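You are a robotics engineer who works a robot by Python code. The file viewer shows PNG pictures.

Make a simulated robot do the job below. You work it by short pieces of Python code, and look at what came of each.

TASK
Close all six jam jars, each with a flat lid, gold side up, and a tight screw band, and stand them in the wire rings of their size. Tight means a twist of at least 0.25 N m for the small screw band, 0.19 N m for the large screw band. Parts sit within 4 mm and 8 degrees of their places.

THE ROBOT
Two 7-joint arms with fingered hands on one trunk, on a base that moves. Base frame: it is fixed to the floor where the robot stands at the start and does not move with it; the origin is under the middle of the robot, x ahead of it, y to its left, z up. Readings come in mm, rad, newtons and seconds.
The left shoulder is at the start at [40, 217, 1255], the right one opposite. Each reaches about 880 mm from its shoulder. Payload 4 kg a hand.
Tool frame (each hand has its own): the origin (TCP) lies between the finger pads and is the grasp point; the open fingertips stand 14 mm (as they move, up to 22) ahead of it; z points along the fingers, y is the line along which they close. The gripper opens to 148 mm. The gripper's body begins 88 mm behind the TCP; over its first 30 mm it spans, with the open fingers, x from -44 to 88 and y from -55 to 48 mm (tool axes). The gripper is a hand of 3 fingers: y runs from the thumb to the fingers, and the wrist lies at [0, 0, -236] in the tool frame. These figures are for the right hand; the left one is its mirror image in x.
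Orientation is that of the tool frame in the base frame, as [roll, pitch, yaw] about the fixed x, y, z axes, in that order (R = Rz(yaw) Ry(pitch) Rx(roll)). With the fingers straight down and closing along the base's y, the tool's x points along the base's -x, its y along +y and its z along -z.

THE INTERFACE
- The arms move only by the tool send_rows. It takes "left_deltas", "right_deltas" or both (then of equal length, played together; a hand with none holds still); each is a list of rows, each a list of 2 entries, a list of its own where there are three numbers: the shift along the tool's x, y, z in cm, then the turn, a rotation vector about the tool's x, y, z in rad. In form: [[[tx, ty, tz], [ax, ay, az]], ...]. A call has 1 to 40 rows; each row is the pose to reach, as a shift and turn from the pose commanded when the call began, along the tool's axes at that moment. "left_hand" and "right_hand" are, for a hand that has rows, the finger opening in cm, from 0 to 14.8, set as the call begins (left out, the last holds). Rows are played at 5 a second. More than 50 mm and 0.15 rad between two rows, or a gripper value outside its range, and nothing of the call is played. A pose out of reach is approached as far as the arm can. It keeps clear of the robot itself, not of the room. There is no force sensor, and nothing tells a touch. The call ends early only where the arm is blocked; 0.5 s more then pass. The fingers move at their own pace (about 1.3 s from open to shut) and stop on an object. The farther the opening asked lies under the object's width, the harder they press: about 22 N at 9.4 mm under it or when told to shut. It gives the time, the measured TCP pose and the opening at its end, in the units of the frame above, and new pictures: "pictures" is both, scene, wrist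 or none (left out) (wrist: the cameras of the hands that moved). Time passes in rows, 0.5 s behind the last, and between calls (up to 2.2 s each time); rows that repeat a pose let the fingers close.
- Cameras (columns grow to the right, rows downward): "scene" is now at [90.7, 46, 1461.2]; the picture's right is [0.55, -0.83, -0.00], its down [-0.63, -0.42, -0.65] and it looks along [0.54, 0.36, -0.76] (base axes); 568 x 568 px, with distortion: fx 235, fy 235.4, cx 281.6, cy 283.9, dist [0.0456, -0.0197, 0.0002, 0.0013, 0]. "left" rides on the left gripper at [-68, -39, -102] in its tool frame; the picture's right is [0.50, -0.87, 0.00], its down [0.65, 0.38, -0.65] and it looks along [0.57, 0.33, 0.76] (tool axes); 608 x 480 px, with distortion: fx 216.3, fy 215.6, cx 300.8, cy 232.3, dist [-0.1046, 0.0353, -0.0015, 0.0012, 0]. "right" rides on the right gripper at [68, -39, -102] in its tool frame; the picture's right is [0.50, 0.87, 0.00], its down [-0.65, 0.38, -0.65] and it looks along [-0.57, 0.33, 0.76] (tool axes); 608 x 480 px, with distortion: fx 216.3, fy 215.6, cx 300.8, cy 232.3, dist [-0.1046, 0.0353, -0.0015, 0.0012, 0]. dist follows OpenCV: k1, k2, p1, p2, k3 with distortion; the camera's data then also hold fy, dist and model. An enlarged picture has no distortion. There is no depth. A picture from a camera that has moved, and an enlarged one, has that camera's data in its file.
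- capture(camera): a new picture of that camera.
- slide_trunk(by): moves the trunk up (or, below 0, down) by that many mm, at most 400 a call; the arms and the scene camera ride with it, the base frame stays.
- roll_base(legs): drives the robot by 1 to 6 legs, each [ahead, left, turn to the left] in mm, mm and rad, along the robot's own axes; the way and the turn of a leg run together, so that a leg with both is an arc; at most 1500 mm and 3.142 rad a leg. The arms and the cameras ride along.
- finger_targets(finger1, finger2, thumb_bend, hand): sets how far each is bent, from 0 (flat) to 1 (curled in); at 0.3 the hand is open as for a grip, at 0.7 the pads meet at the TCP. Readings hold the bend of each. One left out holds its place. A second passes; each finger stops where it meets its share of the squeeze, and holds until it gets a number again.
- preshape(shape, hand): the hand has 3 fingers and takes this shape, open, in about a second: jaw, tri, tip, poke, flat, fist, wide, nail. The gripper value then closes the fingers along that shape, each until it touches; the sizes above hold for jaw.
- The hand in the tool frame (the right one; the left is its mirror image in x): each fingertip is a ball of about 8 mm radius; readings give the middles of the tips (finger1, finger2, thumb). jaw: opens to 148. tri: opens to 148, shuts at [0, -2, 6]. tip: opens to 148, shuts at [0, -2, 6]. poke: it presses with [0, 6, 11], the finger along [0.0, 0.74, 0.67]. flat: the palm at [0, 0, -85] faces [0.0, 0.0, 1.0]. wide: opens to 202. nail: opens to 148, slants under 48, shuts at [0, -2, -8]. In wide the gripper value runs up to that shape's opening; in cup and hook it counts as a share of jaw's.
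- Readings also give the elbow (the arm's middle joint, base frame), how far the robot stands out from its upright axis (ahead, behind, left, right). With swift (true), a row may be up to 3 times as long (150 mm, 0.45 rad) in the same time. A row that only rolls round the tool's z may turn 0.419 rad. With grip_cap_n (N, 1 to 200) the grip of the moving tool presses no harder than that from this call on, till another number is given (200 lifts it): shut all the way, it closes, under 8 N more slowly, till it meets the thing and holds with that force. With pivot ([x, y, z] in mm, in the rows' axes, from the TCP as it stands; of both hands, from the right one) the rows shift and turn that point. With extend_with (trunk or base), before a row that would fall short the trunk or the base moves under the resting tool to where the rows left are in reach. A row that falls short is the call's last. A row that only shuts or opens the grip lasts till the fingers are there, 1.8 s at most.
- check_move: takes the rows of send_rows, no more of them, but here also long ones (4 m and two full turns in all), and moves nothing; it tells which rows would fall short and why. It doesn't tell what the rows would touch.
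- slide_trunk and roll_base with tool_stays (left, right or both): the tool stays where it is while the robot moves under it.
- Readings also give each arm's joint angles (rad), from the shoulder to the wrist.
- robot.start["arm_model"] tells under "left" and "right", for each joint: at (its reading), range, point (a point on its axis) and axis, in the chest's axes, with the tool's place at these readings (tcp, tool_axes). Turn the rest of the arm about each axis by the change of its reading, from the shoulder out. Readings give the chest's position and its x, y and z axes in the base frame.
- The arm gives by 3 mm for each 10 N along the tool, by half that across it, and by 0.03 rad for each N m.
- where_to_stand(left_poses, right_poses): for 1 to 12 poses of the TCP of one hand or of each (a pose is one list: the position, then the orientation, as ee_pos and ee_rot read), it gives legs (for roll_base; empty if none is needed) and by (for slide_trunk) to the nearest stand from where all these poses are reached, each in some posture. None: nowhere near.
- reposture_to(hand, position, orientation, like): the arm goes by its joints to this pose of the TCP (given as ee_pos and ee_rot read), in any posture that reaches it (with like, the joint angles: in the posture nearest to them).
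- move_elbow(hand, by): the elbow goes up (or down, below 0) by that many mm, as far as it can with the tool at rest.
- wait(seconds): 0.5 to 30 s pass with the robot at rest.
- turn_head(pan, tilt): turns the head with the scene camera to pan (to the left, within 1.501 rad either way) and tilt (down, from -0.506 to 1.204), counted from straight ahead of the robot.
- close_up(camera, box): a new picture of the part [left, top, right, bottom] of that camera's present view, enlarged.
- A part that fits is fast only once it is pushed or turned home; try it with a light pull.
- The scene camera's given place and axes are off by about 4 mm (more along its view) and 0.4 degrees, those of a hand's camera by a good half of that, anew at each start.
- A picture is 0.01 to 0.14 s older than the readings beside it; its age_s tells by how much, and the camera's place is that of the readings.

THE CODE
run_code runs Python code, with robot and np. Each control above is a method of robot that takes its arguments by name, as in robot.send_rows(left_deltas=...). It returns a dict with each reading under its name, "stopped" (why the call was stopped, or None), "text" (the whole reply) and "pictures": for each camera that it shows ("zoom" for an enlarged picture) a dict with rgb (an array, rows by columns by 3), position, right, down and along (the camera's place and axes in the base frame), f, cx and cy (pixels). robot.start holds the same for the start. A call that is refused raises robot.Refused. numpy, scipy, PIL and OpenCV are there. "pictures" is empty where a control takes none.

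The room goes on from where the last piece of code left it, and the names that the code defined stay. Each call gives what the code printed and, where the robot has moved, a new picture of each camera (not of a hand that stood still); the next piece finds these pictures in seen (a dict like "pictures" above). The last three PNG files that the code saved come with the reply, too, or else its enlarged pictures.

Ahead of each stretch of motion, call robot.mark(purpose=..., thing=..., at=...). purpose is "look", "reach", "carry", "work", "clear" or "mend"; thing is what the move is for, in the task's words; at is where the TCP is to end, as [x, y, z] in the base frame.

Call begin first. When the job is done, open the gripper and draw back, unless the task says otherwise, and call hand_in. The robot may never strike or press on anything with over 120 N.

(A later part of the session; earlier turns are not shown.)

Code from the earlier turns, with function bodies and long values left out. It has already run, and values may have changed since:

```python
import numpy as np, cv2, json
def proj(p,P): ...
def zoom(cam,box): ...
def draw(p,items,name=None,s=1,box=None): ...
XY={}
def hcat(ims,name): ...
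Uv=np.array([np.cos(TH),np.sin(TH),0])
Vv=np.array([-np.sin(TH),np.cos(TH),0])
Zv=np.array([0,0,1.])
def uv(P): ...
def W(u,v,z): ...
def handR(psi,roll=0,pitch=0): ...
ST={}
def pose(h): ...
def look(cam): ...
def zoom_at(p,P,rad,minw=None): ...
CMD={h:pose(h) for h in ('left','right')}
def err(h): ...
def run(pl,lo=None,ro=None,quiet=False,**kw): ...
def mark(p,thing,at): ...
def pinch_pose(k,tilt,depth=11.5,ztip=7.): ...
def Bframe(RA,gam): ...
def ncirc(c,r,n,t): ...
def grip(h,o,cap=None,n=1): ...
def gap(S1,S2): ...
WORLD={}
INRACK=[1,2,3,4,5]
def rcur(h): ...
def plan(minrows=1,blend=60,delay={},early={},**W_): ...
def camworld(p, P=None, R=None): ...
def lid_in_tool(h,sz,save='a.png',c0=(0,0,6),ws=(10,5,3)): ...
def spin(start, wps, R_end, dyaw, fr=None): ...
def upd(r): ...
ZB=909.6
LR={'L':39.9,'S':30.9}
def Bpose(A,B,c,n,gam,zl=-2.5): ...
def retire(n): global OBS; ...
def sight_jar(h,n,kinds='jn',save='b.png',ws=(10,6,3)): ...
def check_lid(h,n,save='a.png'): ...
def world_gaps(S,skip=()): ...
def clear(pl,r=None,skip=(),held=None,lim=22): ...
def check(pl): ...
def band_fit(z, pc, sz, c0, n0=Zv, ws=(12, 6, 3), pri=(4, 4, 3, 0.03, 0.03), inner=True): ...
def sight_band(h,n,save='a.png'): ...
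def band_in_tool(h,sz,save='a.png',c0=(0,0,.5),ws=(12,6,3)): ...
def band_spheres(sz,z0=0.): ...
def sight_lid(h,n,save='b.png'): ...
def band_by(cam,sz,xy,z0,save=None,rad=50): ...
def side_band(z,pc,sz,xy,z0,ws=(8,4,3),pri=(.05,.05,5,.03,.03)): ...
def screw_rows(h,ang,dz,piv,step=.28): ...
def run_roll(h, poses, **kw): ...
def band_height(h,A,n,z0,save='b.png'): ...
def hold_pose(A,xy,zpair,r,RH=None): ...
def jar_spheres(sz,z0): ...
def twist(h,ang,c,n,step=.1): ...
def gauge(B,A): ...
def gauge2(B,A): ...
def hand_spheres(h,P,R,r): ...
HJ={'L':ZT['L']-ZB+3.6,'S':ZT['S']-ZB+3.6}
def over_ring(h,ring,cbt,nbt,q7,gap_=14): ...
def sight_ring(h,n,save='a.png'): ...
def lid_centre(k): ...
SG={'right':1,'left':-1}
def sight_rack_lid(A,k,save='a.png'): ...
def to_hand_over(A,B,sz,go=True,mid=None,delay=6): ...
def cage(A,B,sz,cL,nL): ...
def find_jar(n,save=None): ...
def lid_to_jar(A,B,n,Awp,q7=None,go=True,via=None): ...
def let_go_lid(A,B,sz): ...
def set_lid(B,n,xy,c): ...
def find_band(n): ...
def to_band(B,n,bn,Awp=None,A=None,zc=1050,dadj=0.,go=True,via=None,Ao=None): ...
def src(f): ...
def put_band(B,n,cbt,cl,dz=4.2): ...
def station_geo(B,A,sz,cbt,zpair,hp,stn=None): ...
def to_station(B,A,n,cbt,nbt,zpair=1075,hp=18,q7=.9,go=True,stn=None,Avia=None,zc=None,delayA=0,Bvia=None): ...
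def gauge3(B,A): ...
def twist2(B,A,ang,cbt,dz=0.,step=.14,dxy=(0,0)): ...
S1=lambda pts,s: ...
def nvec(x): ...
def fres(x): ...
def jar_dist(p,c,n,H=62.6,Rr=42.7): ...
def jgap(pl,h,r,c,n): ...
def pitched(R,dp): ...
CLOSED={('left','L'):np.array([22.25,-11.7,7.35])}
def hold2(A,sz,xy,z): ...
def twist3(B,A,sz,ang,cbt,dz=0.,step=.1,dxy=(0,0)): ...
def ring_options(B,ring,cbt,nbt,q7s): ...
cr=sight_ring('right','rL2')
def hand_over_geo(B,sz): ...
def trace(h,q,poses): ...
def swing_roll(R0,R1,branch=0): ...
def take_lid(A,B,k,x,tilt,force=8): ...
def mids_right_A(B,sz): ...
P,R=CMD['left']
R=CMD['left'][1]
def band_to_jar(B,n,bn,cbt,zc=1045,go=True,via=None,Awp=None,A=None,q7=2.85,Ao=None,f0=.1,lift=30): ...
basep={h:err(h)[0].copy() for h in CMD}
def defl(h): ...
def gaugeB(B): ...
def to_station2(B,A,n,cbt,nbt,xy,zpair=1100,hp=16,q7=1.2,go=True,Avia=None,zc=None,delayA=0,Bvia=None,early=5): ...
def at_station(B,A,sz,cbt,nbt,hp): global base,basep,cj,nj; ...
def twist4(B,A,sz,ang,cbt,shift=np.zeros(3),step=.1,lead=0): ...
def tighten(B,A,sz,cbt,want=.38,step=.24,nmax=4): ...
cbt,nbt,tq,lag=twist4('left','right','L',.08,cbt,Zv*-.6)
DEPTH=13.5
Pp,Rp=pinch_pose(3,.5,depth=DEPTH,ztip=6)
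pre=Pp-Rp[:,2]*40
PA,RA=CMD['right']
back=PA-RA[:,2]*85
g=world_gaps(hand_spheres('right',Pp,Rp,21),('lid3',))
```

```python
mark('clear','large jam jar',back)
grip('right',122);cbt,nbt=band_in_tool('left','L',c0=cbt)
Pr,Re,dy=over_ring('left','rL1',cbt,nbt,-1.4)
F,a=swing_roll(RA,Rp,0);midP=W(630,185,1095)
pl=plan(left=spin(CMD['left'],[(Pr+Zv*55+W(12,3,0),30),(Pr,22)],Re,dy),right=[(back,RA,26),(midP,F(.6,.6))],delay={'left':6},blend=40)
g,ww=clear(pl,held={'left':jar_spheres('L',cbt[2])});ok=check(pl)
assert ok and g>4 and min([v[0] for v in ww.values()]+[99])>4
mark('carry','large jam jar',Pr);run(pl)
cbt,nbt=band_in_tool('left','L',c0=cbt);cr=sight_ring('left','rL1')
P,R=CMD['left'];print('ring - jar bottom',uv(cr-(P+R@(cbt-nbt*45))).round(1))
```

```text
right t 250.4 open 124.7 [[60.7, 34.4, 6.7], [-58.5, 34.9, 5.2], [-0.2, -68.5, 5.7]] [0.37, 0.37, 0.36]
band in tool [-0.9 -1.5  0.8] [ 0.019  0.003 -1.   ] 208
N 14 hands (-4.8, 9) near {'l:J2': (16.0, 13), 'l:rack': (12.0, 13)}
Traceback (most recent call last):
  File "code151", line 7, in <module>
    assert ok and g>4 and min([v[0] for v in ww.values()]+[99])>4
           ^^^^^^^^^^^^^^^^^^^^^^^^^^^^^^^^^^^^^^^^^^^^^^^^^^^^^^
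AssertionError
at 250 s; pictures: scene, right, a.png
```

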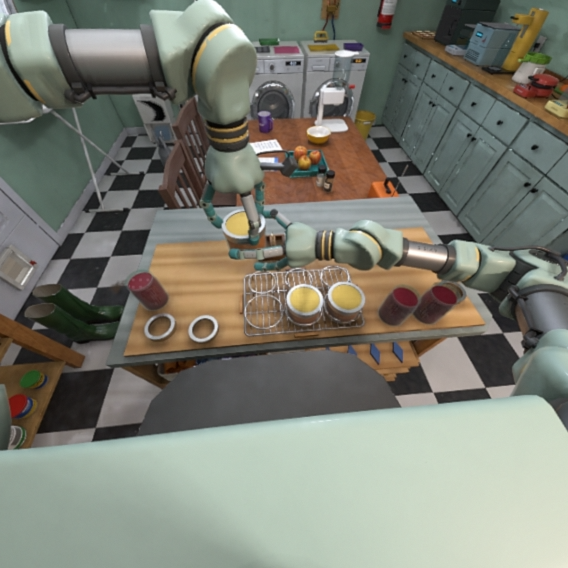

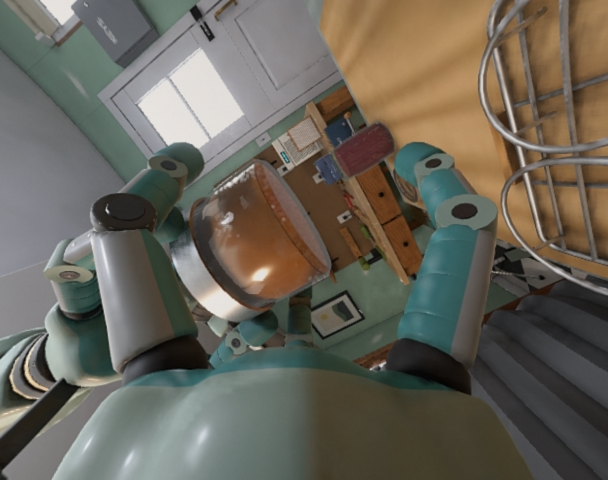

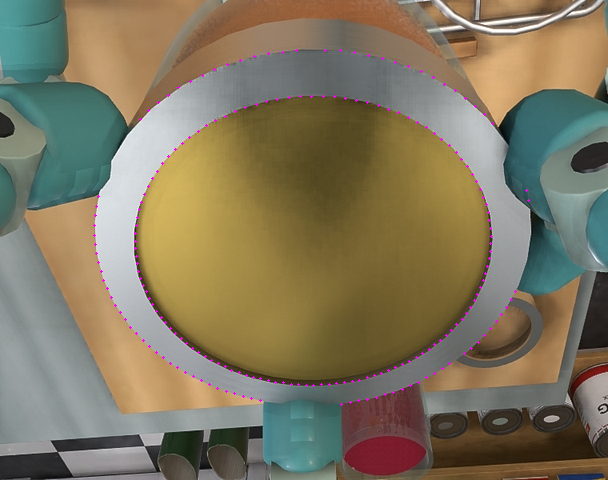

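```python
back=PA-RA[:,2]*100
for midP,dl,ks in ((W(650,150,1090),7,.6),(W(660,140,1085),8,.65),(W(670,150,1080),8,.7)):
    pl=plan(left=spin(CMD['left'],[(Pr+Zv*60+W(10,12,0),30),(Pr,22)],Re,dy),right=[(back,RA,28),(midP,F(ks,ks))],delay={'left':dl},blend=40)
    g,ww=clear(pl,held={'left':jar_spheres('L',cbt[2])})
    print([round(gap(hand_spheres('left',*pl['left'][i],48),hand_spheres('right',*pl['right'][i],70))) for i in range(len(pl['left']))])
Rf=pl['left'][-1][1]
for dz in (0,-40,10):print(dz,gap(hand_spheres('left',Pr+Zv*dz,Rf,57),hand_spheres('right',pre,Rp,21)),gap(hand_spheres('left',Pr+Zv*dz,Rf,57),hand_spheres('right',Pp,Rp,21)))
```

```text
N 16 hands (7.0, 0) near {'l:J2': (16.0, 15), 'l:rack': (12.0, 15)}
[8, 9, 11, 21, 35, 35, 34, 35, 47, 24, 18, 39, 47, 50, 56, 58]
N 17 hands (7.0, 0) near {'l:J2': (16.0, 16), 'l:rack': (12.0, 16)}
[8, 9, 11, 20, 34, 36, 36, 37, 44, 42, 25, 32, 52, 55, 60, 65, 67]
N 17 hands (7.1, 0) near {'l:J2': (16.0, 16), 'l:rack': (12.0, 16)}
[8, 9, 12, 22, 37, 34, 33, 35, 43, 32, 19, 34, 46, 49, 55, 62, 66]
0 8.303968593070778 25.582910603952968
-40 0.6379026129548606 22.45362781992381
10 9.454301631749132 25.015291676653618
at 250 s; pictures: none, as the robot has not moved
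```

```python
midP=W(660,140,1085)
pl=plan(left=spin(CMD['left'],[(Pr+Zv*60+W(10,12,0),30),(Pr,22)],Re,dy),right=[(back,RA,28),(midP,F(.65,.65))],delay={'left':8},blend=40)
assert check(pl)
mark('carry','large jam jar',Pr);run(pl)
cbt,nbt=band_in_tool('left','L',c0=cbt,save='b.png');cr=sight_ring('left','rL1')
P,R=CMD['left'];print('ring - jar bottom',uv(cr-(P+R@(cbt-nbt*45))).round(1))
```

```text
left t 254.7 uvz [ 506.4  280.1 1016.8] err [-0.5  0.  -0.1] [-0.004  0.    -0.004] open 79.2 q [ 1.72  0.26 -1.75  2.03 -2.    1.67 -1.42] elb [ 521.  551. 1307.]
right t 254.7 uvz [ 660.2  141.  1085.1] err [0.2 1.  0.1] [ 0.006  0.001 -0.003] open 123.9 q [ 1.44  0.87 -1.36  2.13 -2.35  1.32  1.92] elb [ 421. -209. 1230.]
band in tool [ 0.1 -2.1  0.8] [ 0.016  0.    -1.   ] 202
ring [505.1 279.1] shift [-0.9  0.4] 39
ring - jar bottom [ 0.  -0.4]
at 255 s; pictures: scene, right, left, b.png, a.png
```

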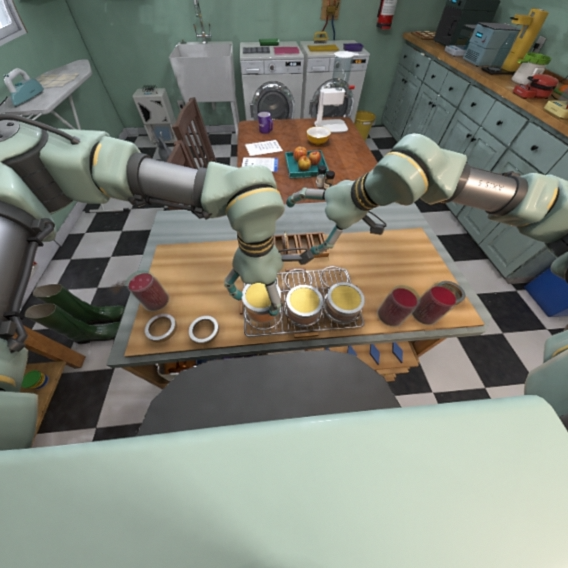

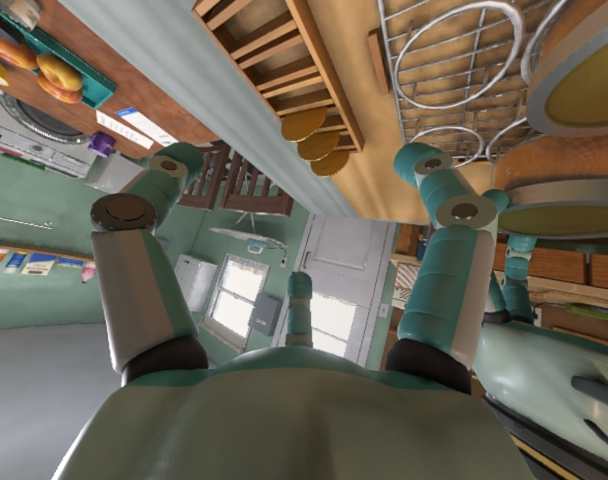

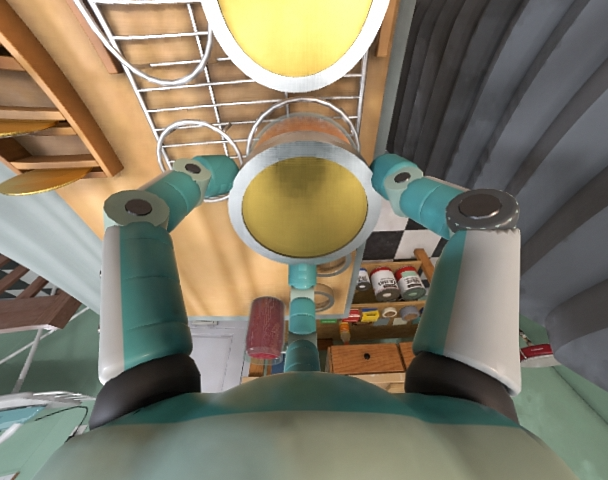

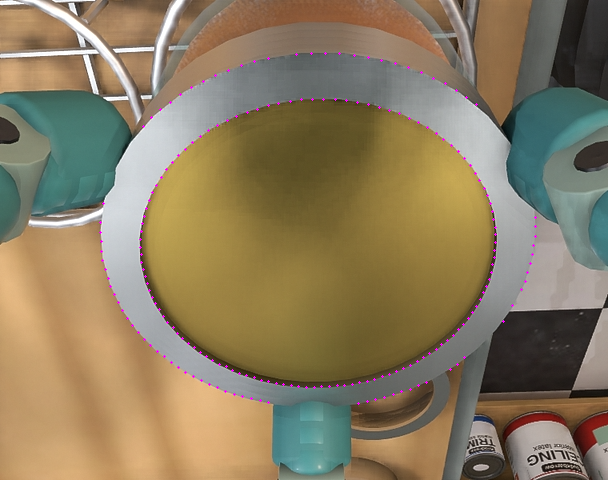

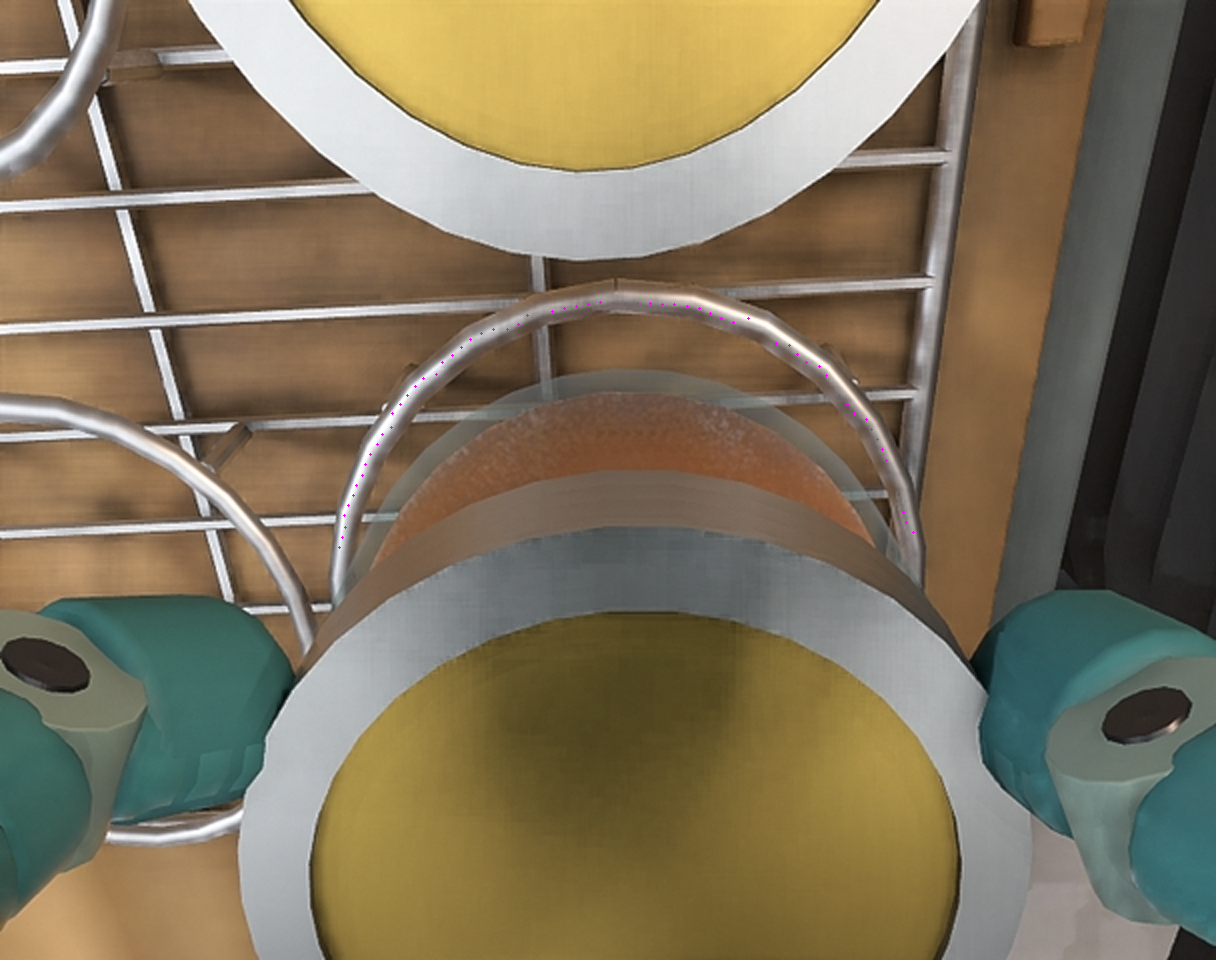

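```python
def lower_in_ring(B,ring,cbt,nbt,cr,extra=None,**kw):
    sz=ring[1];thing=('large' if sz=='L' else 'small')+' jam jar';P,R=CMD[B];d=cr-(P+R@(cbt-nbt*(HJ[sz]-17)));d[2]=0;Pd=P+d;Pd[2]=914.9+HJ[sz]+cbt[2]-2
    pl=plan(**{B:[(P+d-Zv*9,R,8),(Pd+Zv*6,R,9),(Pd,R,4)]},**(extra or {}),blend=3)
    g,ww=clear(pl,skip=('rack',));assert g>8 and min([v[0] for v in ww.values()]+[99])>3.5
    mark('carry',thing,Pd);run(pl,**kw);cbt,nbt=band_in_tool(B,sz,c0=cbt);print('band top',(pose(B)[0][2]-cbt[2]).round(1),'expected',914.9+HJ[sz])
    z=zoom_at(look('scene'),np.r_[XY[ring],915+HJ[sz]/2],85);draw(z,[],'b.png');return cbt,nbt
cbt,nbt=lower_in_ring('left','rL1',cbt,nbt,cr,extra={'right':[(W(688,155,1058),F(.85,.85))]},ro=26)
```

```text
N 6 hands (66.7, 2) near {}
left t 256.5 uvz [507.7 279.6 978.2] err [ 0.7 -0.2  1.9] [-0.004  0.    -0.004] open 79.2 q [ 1.66  0.25 -1.8   2.02 -2.07  1.62 -1.39] elb [ 523.  547. 1278.]
right t 256.5 uvz [ 685.8  156.5 1058.5] err [-2.2  1.5  0.5] [0.001 0.005 0.002] open 28.5 q [ 1.5   0.66 -1.45  2.   -2.55  1.62  2.2 ] elb [ 471. -148. 1238.]
band in tool [ 0.2 -2.1  0.6] [ 0.016 -0.001 -1.   ] 198
band top 977.6 expected 977.5
at 257 s; pictures: scene, right, left, a.png, b.png
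```

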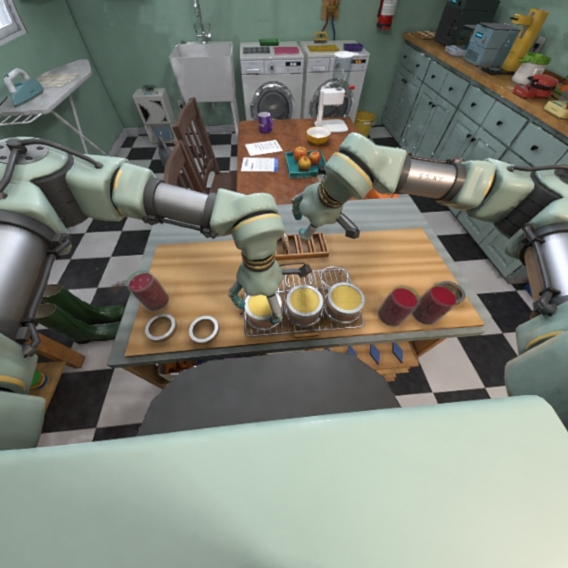

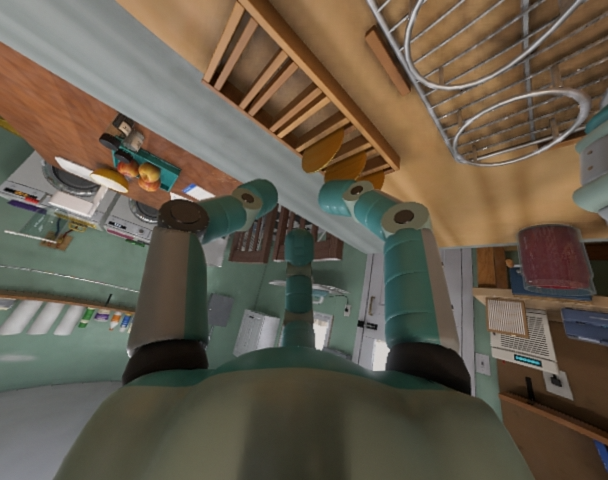

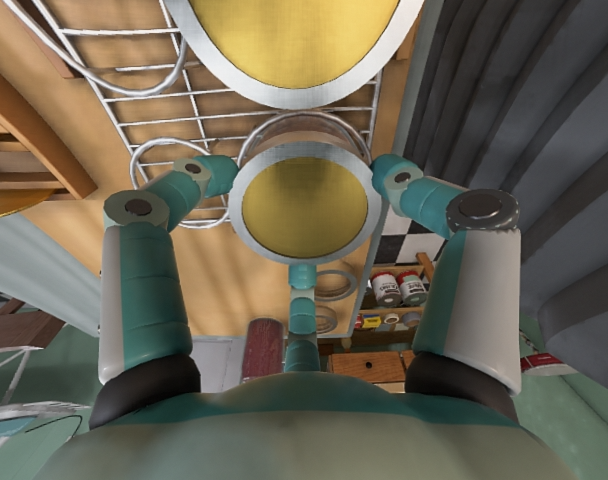

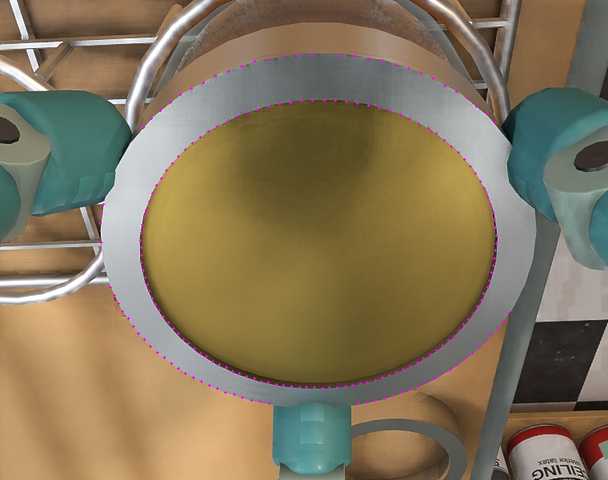

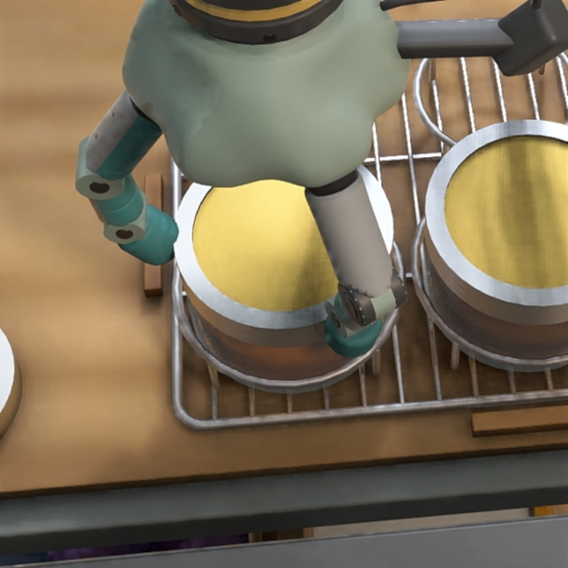

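```python
HCS={('left','L'):W(600,310,1075),('left','S'):W(600,360,1090),('right','L'):W(600,170,1065),('right','S'):W(600,150,1110)}
def hand_over_geo(B,sz):
    s=SG[B];RA=handR(-s*1.25,0,.3);HC=HCS[B,sz]
    lidA=np.array([0,-4.3,LR[sz]+7.5-DEPTH]);RB=Bframe(RA,np.radians(210 if B=='right' else -30))
    return RA,HC,RB,lidA
RA,HC,RB,lidA=hand_over_geo('left','S');stage=HC-RB[:,2]*93
PL,RL=CMD['left'];WORLD['J3']=(XY['rL1'].copy(),43.3,ZB,978.)
pl=plan(left=[(PL+Zv*55,RL,22),(stage,RB)],right=[(pre+Zv*18-Uv*6-Vv*8,Rp),(pre,Rp,16)],delay={'right':5},blend=30)
g,ww=clear(pl,r={'left':56.5,'right':21},skip=('J3',));ok=check(pl);assert ok and g>10 and min([v[0] for v in ww.values()]+[99])>4
mark('clear','large jam jar',PL+Zv*55);grip('left',97)
mark('reach','small flat lid',Pp);run(pl);print(ST['right_fingertips'])
def sight_rack_lid(A,k,save='a.png'):
    z=zoom(A,[220,100,400,260]);pc=camworld(z);sz='L' if k>3 else 'S';c0=lid_centre(k)-Vv*1.2
    t=np.radians(np.arange(-80,81,3.));n=-Vv+Zv*.03;a=np.cross(Uv,n);t=t if a[2]>0 else t+np.pi
    draw(z,[proj(pc,ncirc(c0+n*s,LR[sz],n,np.arange(40)/40*6.283)) for s in (1,-1)],save,s=2);return z,pc,c0,n
z,pc,c0,n=sight_rack_lid('right',3)
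```

```text
N 18 hands (33.5, 5) near {}
left t 257.7 open 96.8 [[-49.0, 27.9, 5.9], [49.2, 27.4, 6.6], [0.0, -55.6, 6.4]] [0.44, 0.44, 0.44]
left t 262.6 uvz [ 608.4  385.9 1178.8] err [-0.3 -0.2 -0. ] [ 0.    -0.001 -0.001] open 96.9 q [ 1.85  0.62 -1.5   1.65 -1.72  1.91 -0.38] elb [ 465.  670. 1344.]
right t 262.6 uvz [705.8 202.3 999.9] err [-2.3  0.2  1. ] [-0.     0.002  0.001] open 27.4 q [ 1.46  0.41 -1.57  1.8  -2.72  1.77  2.45] elb [ 514.  -64. 1220.]
[[17.9, 9.7, 4.7], [-17.7, 10.1, 5.4], [0.4, -21.7, 6.7]]
at 263 s; pictures: scene, right, left, a.png
```

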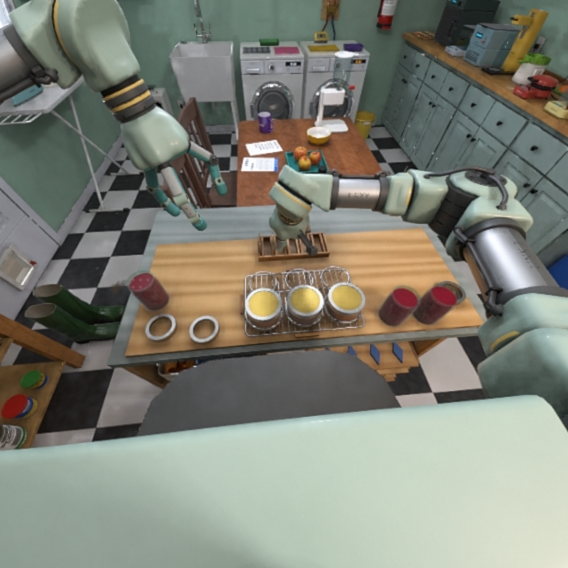

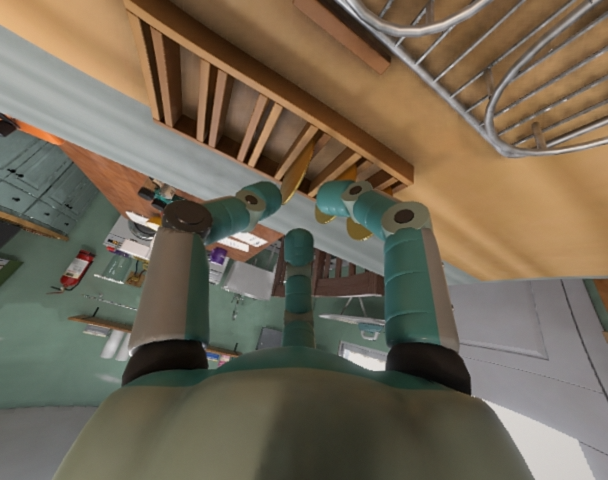

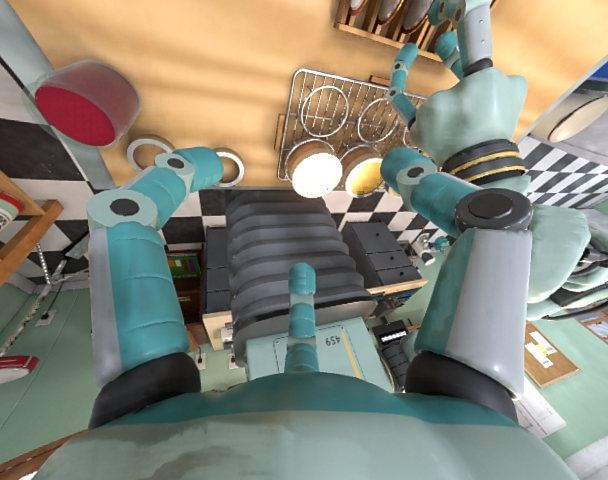

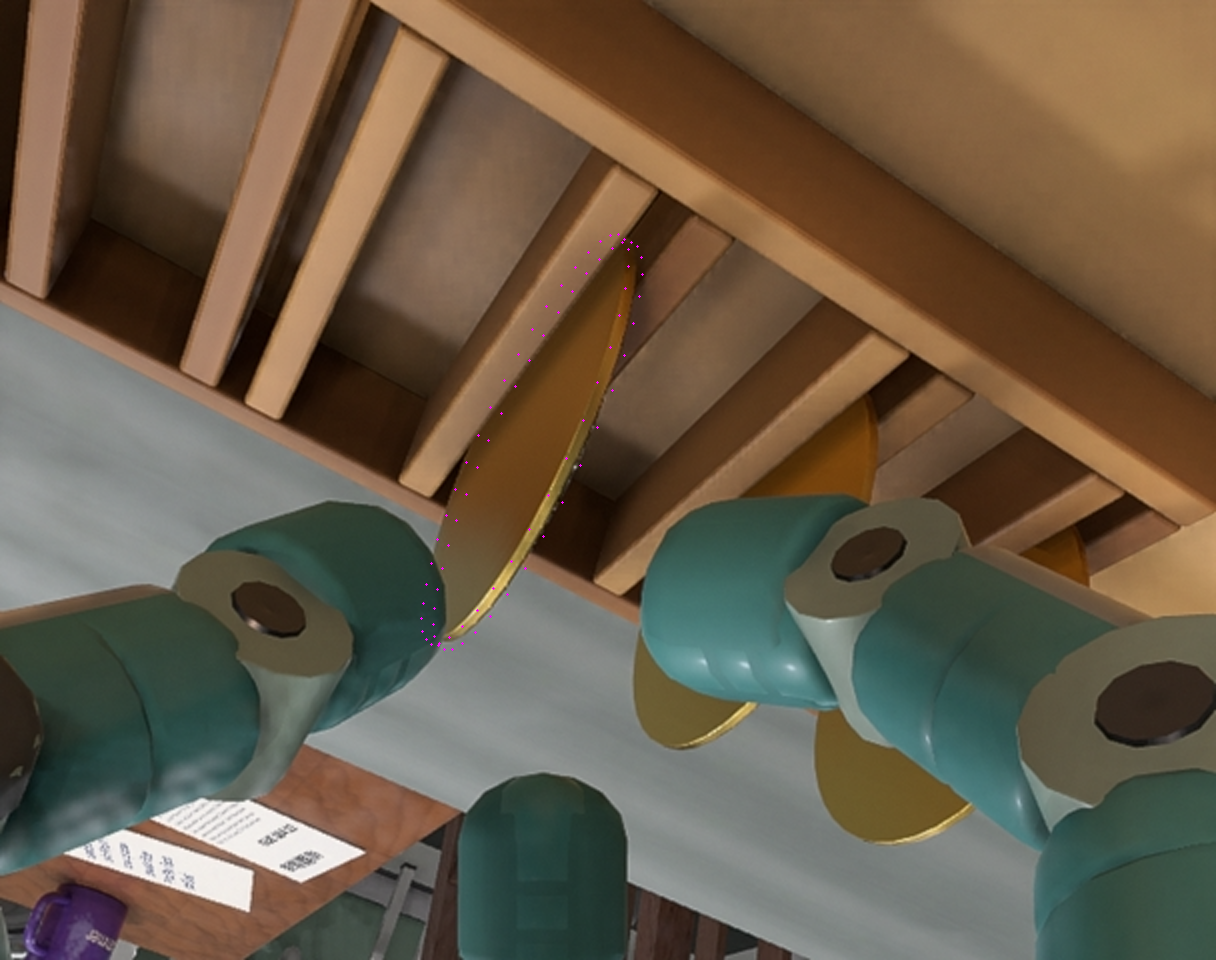

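```python
def take_lid(A,B,k,x,tilt,force=8):
    sz='L' if k>3 else 'S';thing=('large' if k>3 else 'small')+' flat lid'
    Pp,Rp=pinch_pose(k,tilt,depth=DEPTH,ztip=6);Pp=Pp+W(*x)
    mark('reach',thing,Pp);run(plan(**{A:[(Pp,Rp,16)]}))
    grip(A,0,force)
    if ST[A+'_opening']<2.:raise RuntimeError('no lid in the pinch')
    INRACK.remove(k)
take_lid('right','left',3,(1.5,-.5,-.7),.5)
z=zoom('right',[230,120,380,260]);zs_=zoom_at(look('scene'),lid_centre(3),60);hcat([z['rgb'],zs_['rgb']],'a.png')
mid=mids_right_A('left','S')
pl=to_hand_over('right','left','S',go=False,mid=mid,delay=23);print(check(pl))
```

```text
right t 263.9 uvz [727.4 203.7 964.7] err [-1.4  2.1  1.6] [-0.     0.002  0.001] open 27.4 q [ 1.39  0.39 -1.57  1.69 -2.74  1.68  2.43] elb [ 509.  -58. 1192.]
right t 265.3 open 4.8 [[9.9, 5.3, 5.9], [-6.8, 4.9, 6.6], [0.2, -13.0, 6.2]] [0.69, 0.7, 0.68]
N 29 hands (27.3, 28) near {'r:lid2': (16.3, 0)}
True
at 265 s; pictures: scene, right, a.png
```

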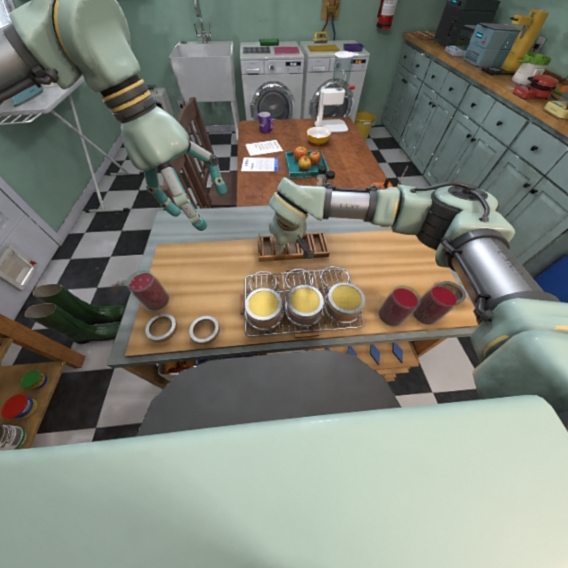

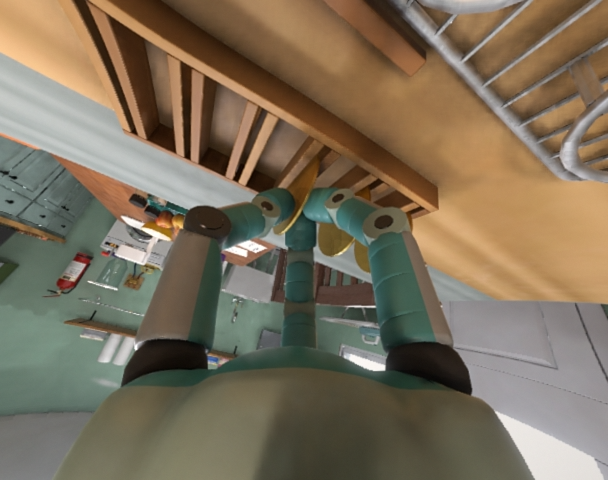

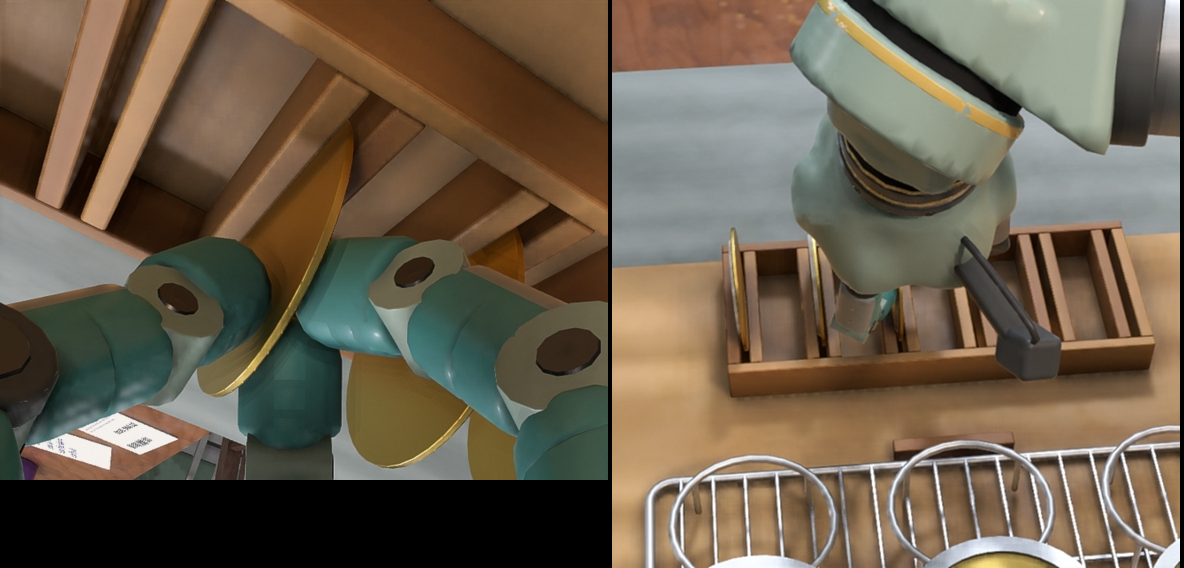

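```python
cL,nL=to_hand_over('right','left','S',mid=mid,delay=23)
print(np.r_[uv(cL),cL[2]].round(1),np.r_[uv(nL),nL[2]].round(3))
PB,RB2=Bpose('right','left',cL,nL,np.radians(-30))
for rb in (46,35.5):print(rb,[round(gap(hand_spheres('left',PB,RB2,rb),hand_spheres('right',*pose('right'),ra)),1) for ra in (rcur('right'),[12,12,23])])
```

```text
N 29 hands (27.3, 28) near {'r:lid2': (16.3, 0)}
right t 271.6 uvz [ 592.6  337.4 1094.4] err [0.5 1.2 1.1] [ 0.006 -0.001 -0.002] open 4.1 q [ 1.3   0.67 -1.54  2.14 -2.57  0.43  0.56] elb [ 459. -149. 1173.]
left t 271.6 uvz [ 606.4  372.1 1135.9] err [ 1.9 -1.3  0. ] [ 0.002 -0.002 -0.001] open 75.3 q [ 1.76  0.61 -1.5   1.71 -1.76  1.82 -0.3 ] elb [ 476.  671. 1318.]
[[7.1, 4.9, 4.6], [-5.6, 5.1, 4.1], [0.0, -10.0, 6.2]] 75.3
in A [ 1.8 -4.7 26.4] [ 0.019 -0.999  0.036] 30.83 191 0.48 | B only [-0.1  1.8 -0.1] 87 0.38
[ 601.4  361.9 1089.9] [0.122 0.307 0.944]
46 [6.0, 4.4]
35.5 [2.0, 0.3]
at 272 s; pictures: scene, right, left, a.png
```

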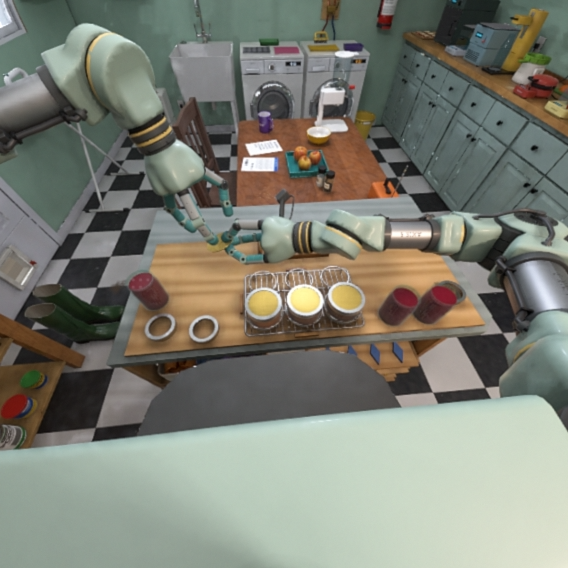

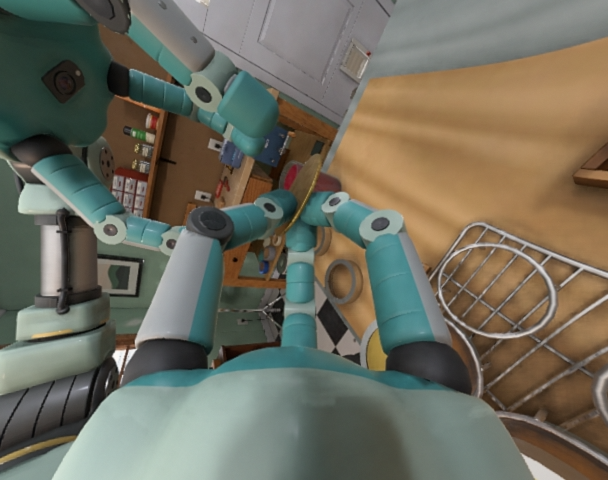

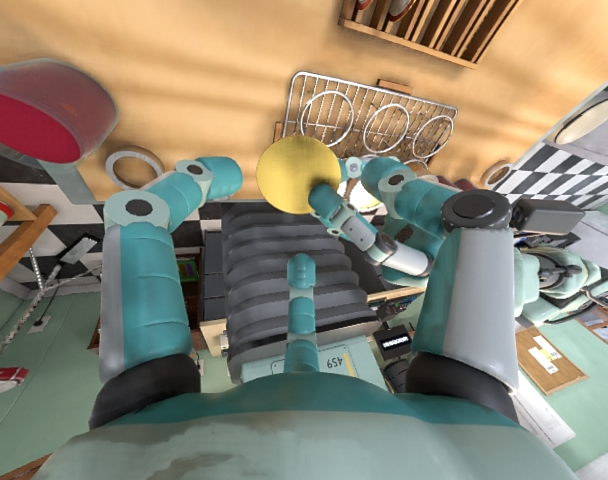

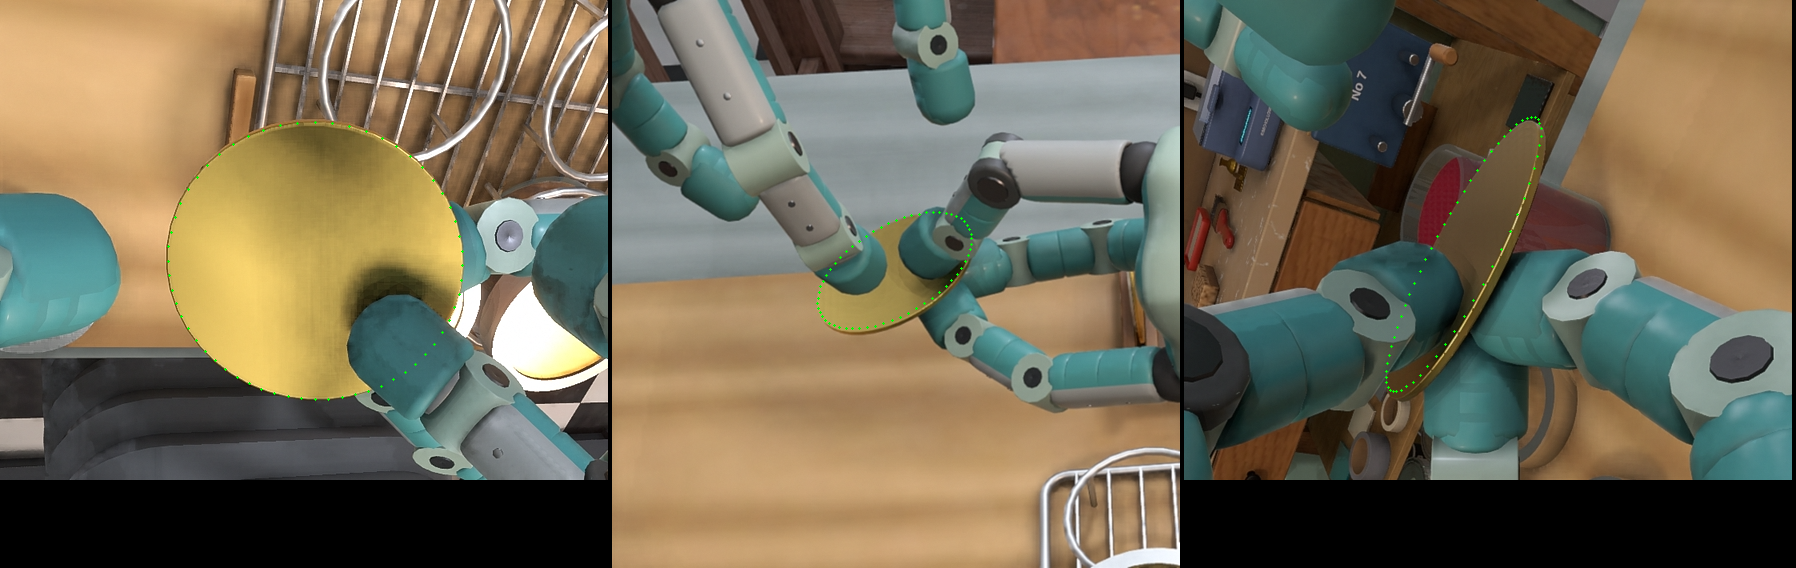

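```python
def cage(A,B,sz,cL,nL):
    thing=('large' if sz=='L' else 'small')+' flat lid';g0=210 if B=='right' else -30
    sc=[(gap(hand_spheres(B,*Bpose(A,B,cL,nL,np.radians(g0+d)),LR[sz]+4.6),hand_spheres(A,CMD[A][0]+err(A)[0]-err(B)[0],CMD[A][1],rcur(A))),d) for d in range(-10,11,2)];print([(round(a,1),d) for a,d in sc])
    PB,RB2=Bpose(A,B,cL,nL,np.radians(g0+max(sc)[1]))
    pl=plan(**{B:[(PB-RB2[:,2]*22,RB2,25),(PB,RB2,14)]});g,_=clear(pl);assert g>0
    mark('reach',thing,PB);run(pl,quiet=True)
    c,n=lid_in_tool(B,sz,c0=(0,0,-2.5),ws=(20,10,5,3))
    assert np.linalg.norm(c[:2])<3.2 and -5<c[2]<0 and -n[2]>.99,'lid not where the basket closes'
    grip(B,2*LR[sz]-6.8,5);return lid_in_tool(B,sz,c0=c)
c,n=cage('right','left','S',cL,nL)
print(ST['right_fingertips'],ST['right_opening'])
z=zoom_at(look('scene'),cL,60);hcat([z['rgb'],zoom('right',[220,110,390,290])['rgb']],'b.png')
```

```text
[(-2.2, -10), (-1.1, -8), (0.1, -6), (1.2, -4), (2.3, -2), (1.2, 0), (0.1, 2), (-1.1, 4), (-2.2, 6), (-3.3, 8), (-4.4, 10)]
N 5 hands (5.1, 4) near {}
lid in tool [-1.  -0.2 -2.8] [ 0.006  0.014 -1.   ] 30.9 85 0.34
left t 274.1 open 55.5 [[-31.1, 18.0, 5.9], [29.9, 18.0, 6.0], [0.6, -35.3, 6.3]] [0.55, 0.55, 0.55]
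lid in tool [-0.8 -0.1 -3. ] [ 0.021  0.013 -1.   ] 30.9 85 0.27
[[7.1, 4.9, 4.6], [-5.6, 5.1, 4.1], [0.0, -10.0, 6.2]] 4.1
at 274 s; pictures: scene, left, a.png, b.png
```

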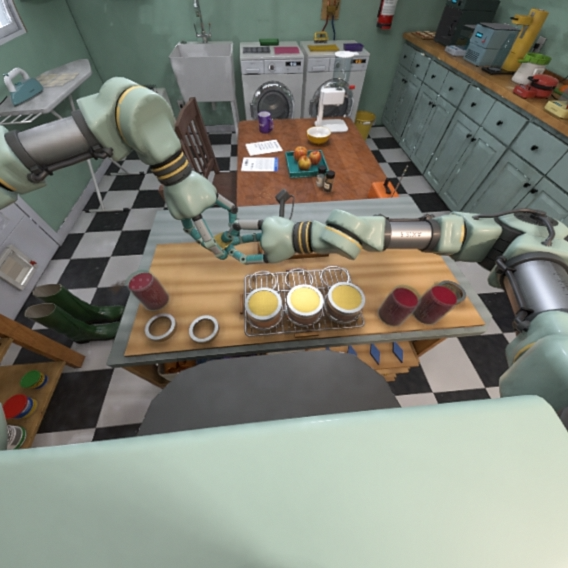

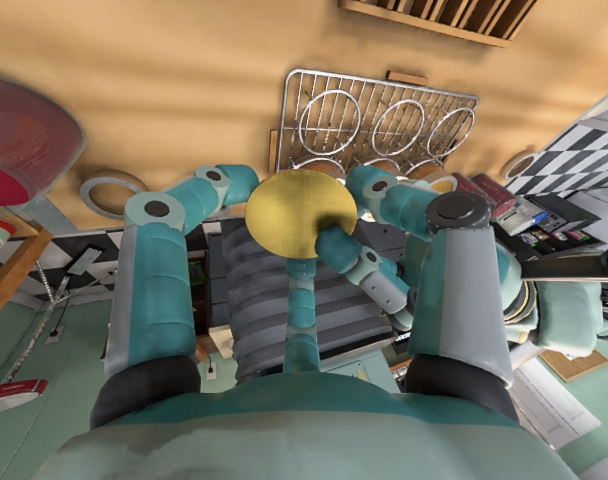

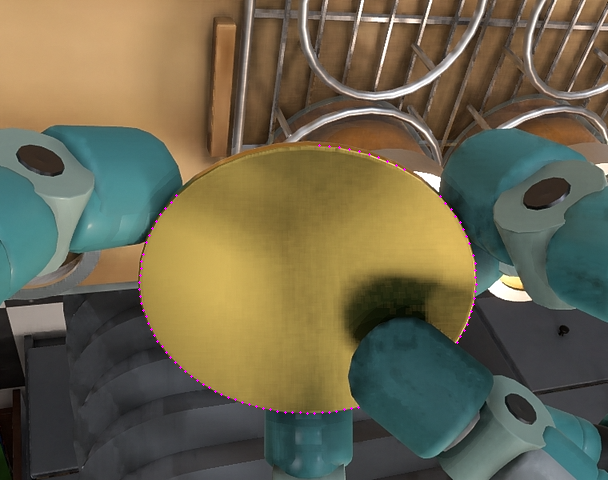

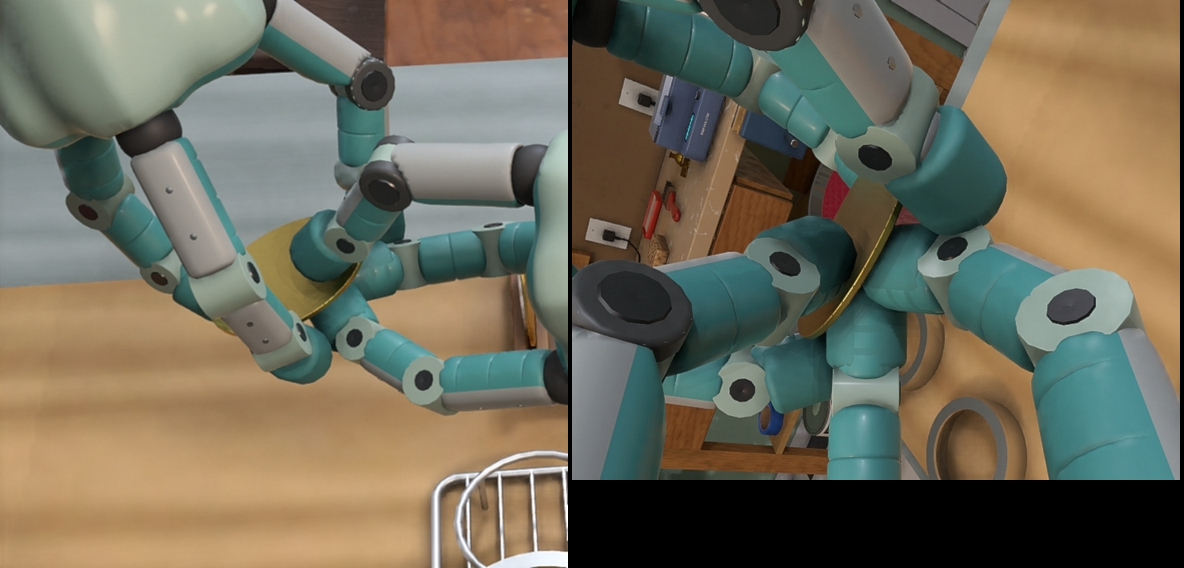

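```python
def let_go_small(A,B):
    mark('clear','small flat lid',CMD[A][0]-CMD[A][1][:,2]*35)
    upd(robot.finger_targets(finger1=.678,finger2=.678,thumb_bend=.63,hand=A));print(ST[A+'_fingertips'],ST[A+'_bend'],ST[B+'_fingertips'])
    c,n=lid_in_tool(B,'S',c0=(0,0,-2.5),ws=(16,8,4,3));assert c[2]<2 and -n[2]>.98;return c,n
c,n=let_go_small('right','left')
z=zoom_at(look('scene'),cL,60);hcat([z['rgb'],zoom('right',[220,110,390,290])['rgb']],'b.png')
xyS,ne=find_jar('jS1','c.png')
```

```text
[[10.8, 7.8, 5.0], [-11.4, 7.6, 6.4], [0.2, -21.0, 6.4]] [0.67, 0.67, 0.63] [[-31.1, 18.0, 5.9], [30.8, 17.9, 5.7], [-0.8, -35.3, 5.6]]
lid in tool [-0.1  0.5 -3.1] [-0.001  0.01  -1.   ] 30.91 91 0.27
jS1 by scene [579.2 563.3] shift [ 0.2 -0. ] {'j': 50, 'n': 45}
at 276 s; pictures: scene, right, a.png, b.png, c.png
```

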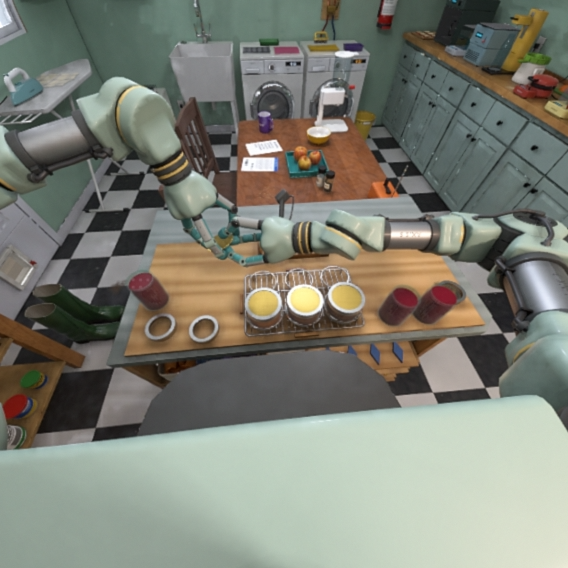

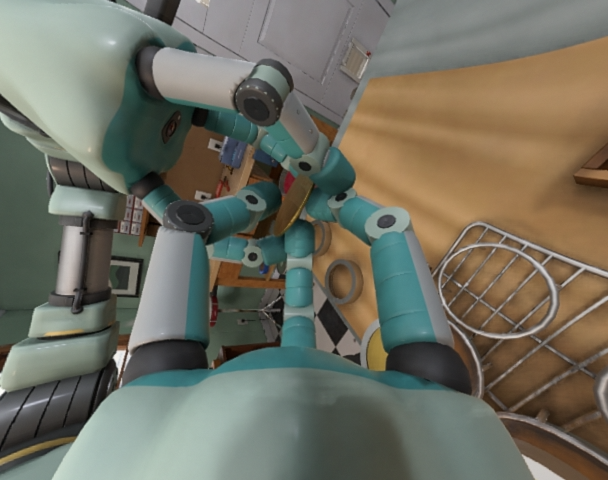

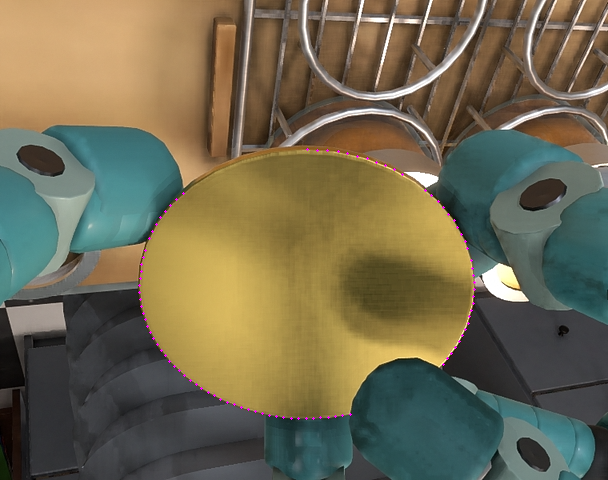

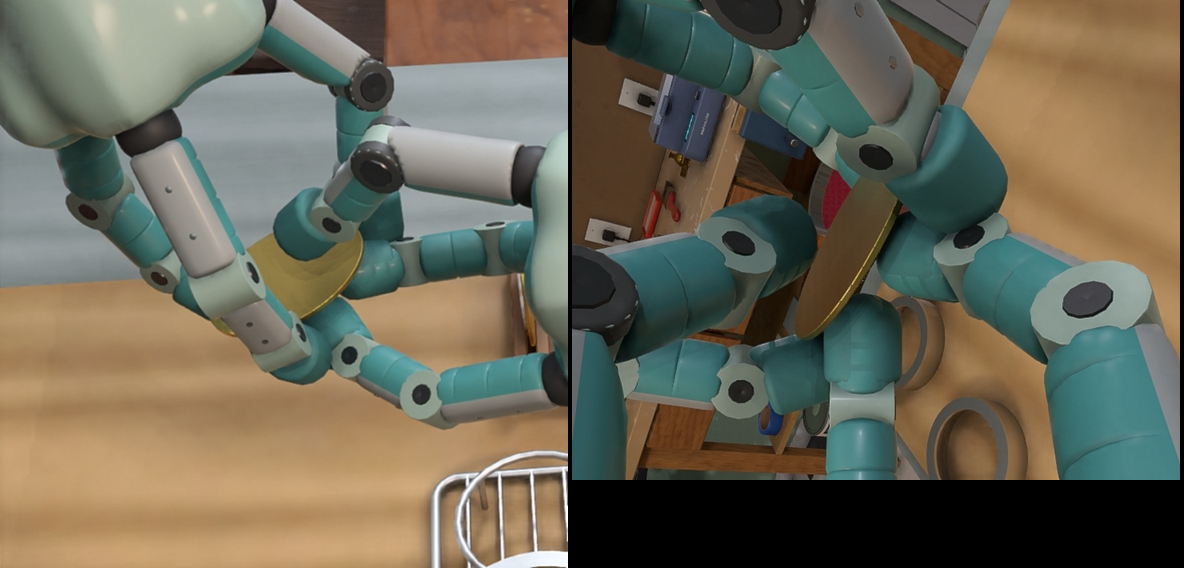

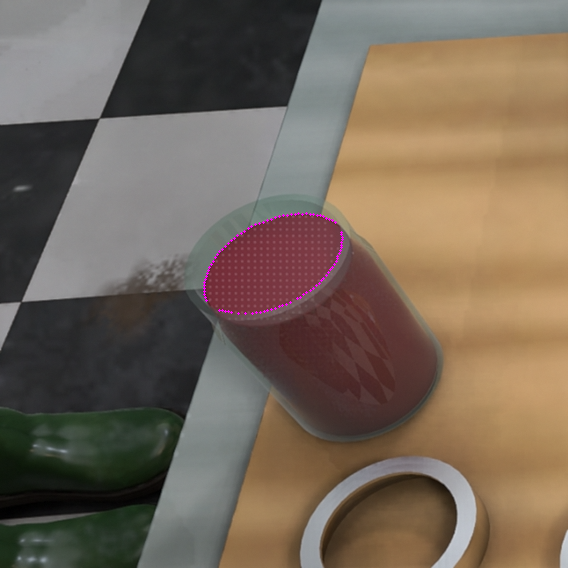

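```python
CLOSED['left','S']=np.array([16.9,-9.6,6.3]);CLOSED['right','S']=CLOSED['left','S']*[-1,1,1]
STS=W(600,385,0)
PAh,RAh=hold2('right','S',STS[:2],1100);WAITR=(PAh-RAh[:,2]*135,RAh)
pl=lid_to_jar('right','left','jS1',[WAITR],go=False)
gs=[round(gap(hand_spheres('left',*pl['left'][i],35.5),hand_spheres('right',*pl['right'][i],rcur('right'))),1) for i in range(len(pl['left']))];print(gs)
print([round(gap(hand_spheres('left',*CMD['left'],35.5),hand_spheres('right',CMD['right'][0]-CMD['right'][1][:,2]*s,CMD['right'][1],rcur('right'))),1) for s in range(0,36,3)])
```

```text
N 22 hands (0.6, 0) near {'l:jS1': (19.7, 21)}
dy 2.0325624974704115
[0.7, 4.1, 9.1, 15.6, 25.8, 37.3, 49.9, 63.1, 75.7, 88.2, 101.4, 114.7, 128.0, 141.8, 156.9, 173.1, 188.2, 203.1, 216.9, 230.6, 239.8, 243.3]
[-0.2, 1.1, 2.8, 4.7, 6.2, 8.1, 10.1, 12.3, 14.7, 17.1, 19.6, 22.2]
at 276 s; pictures: scene
```

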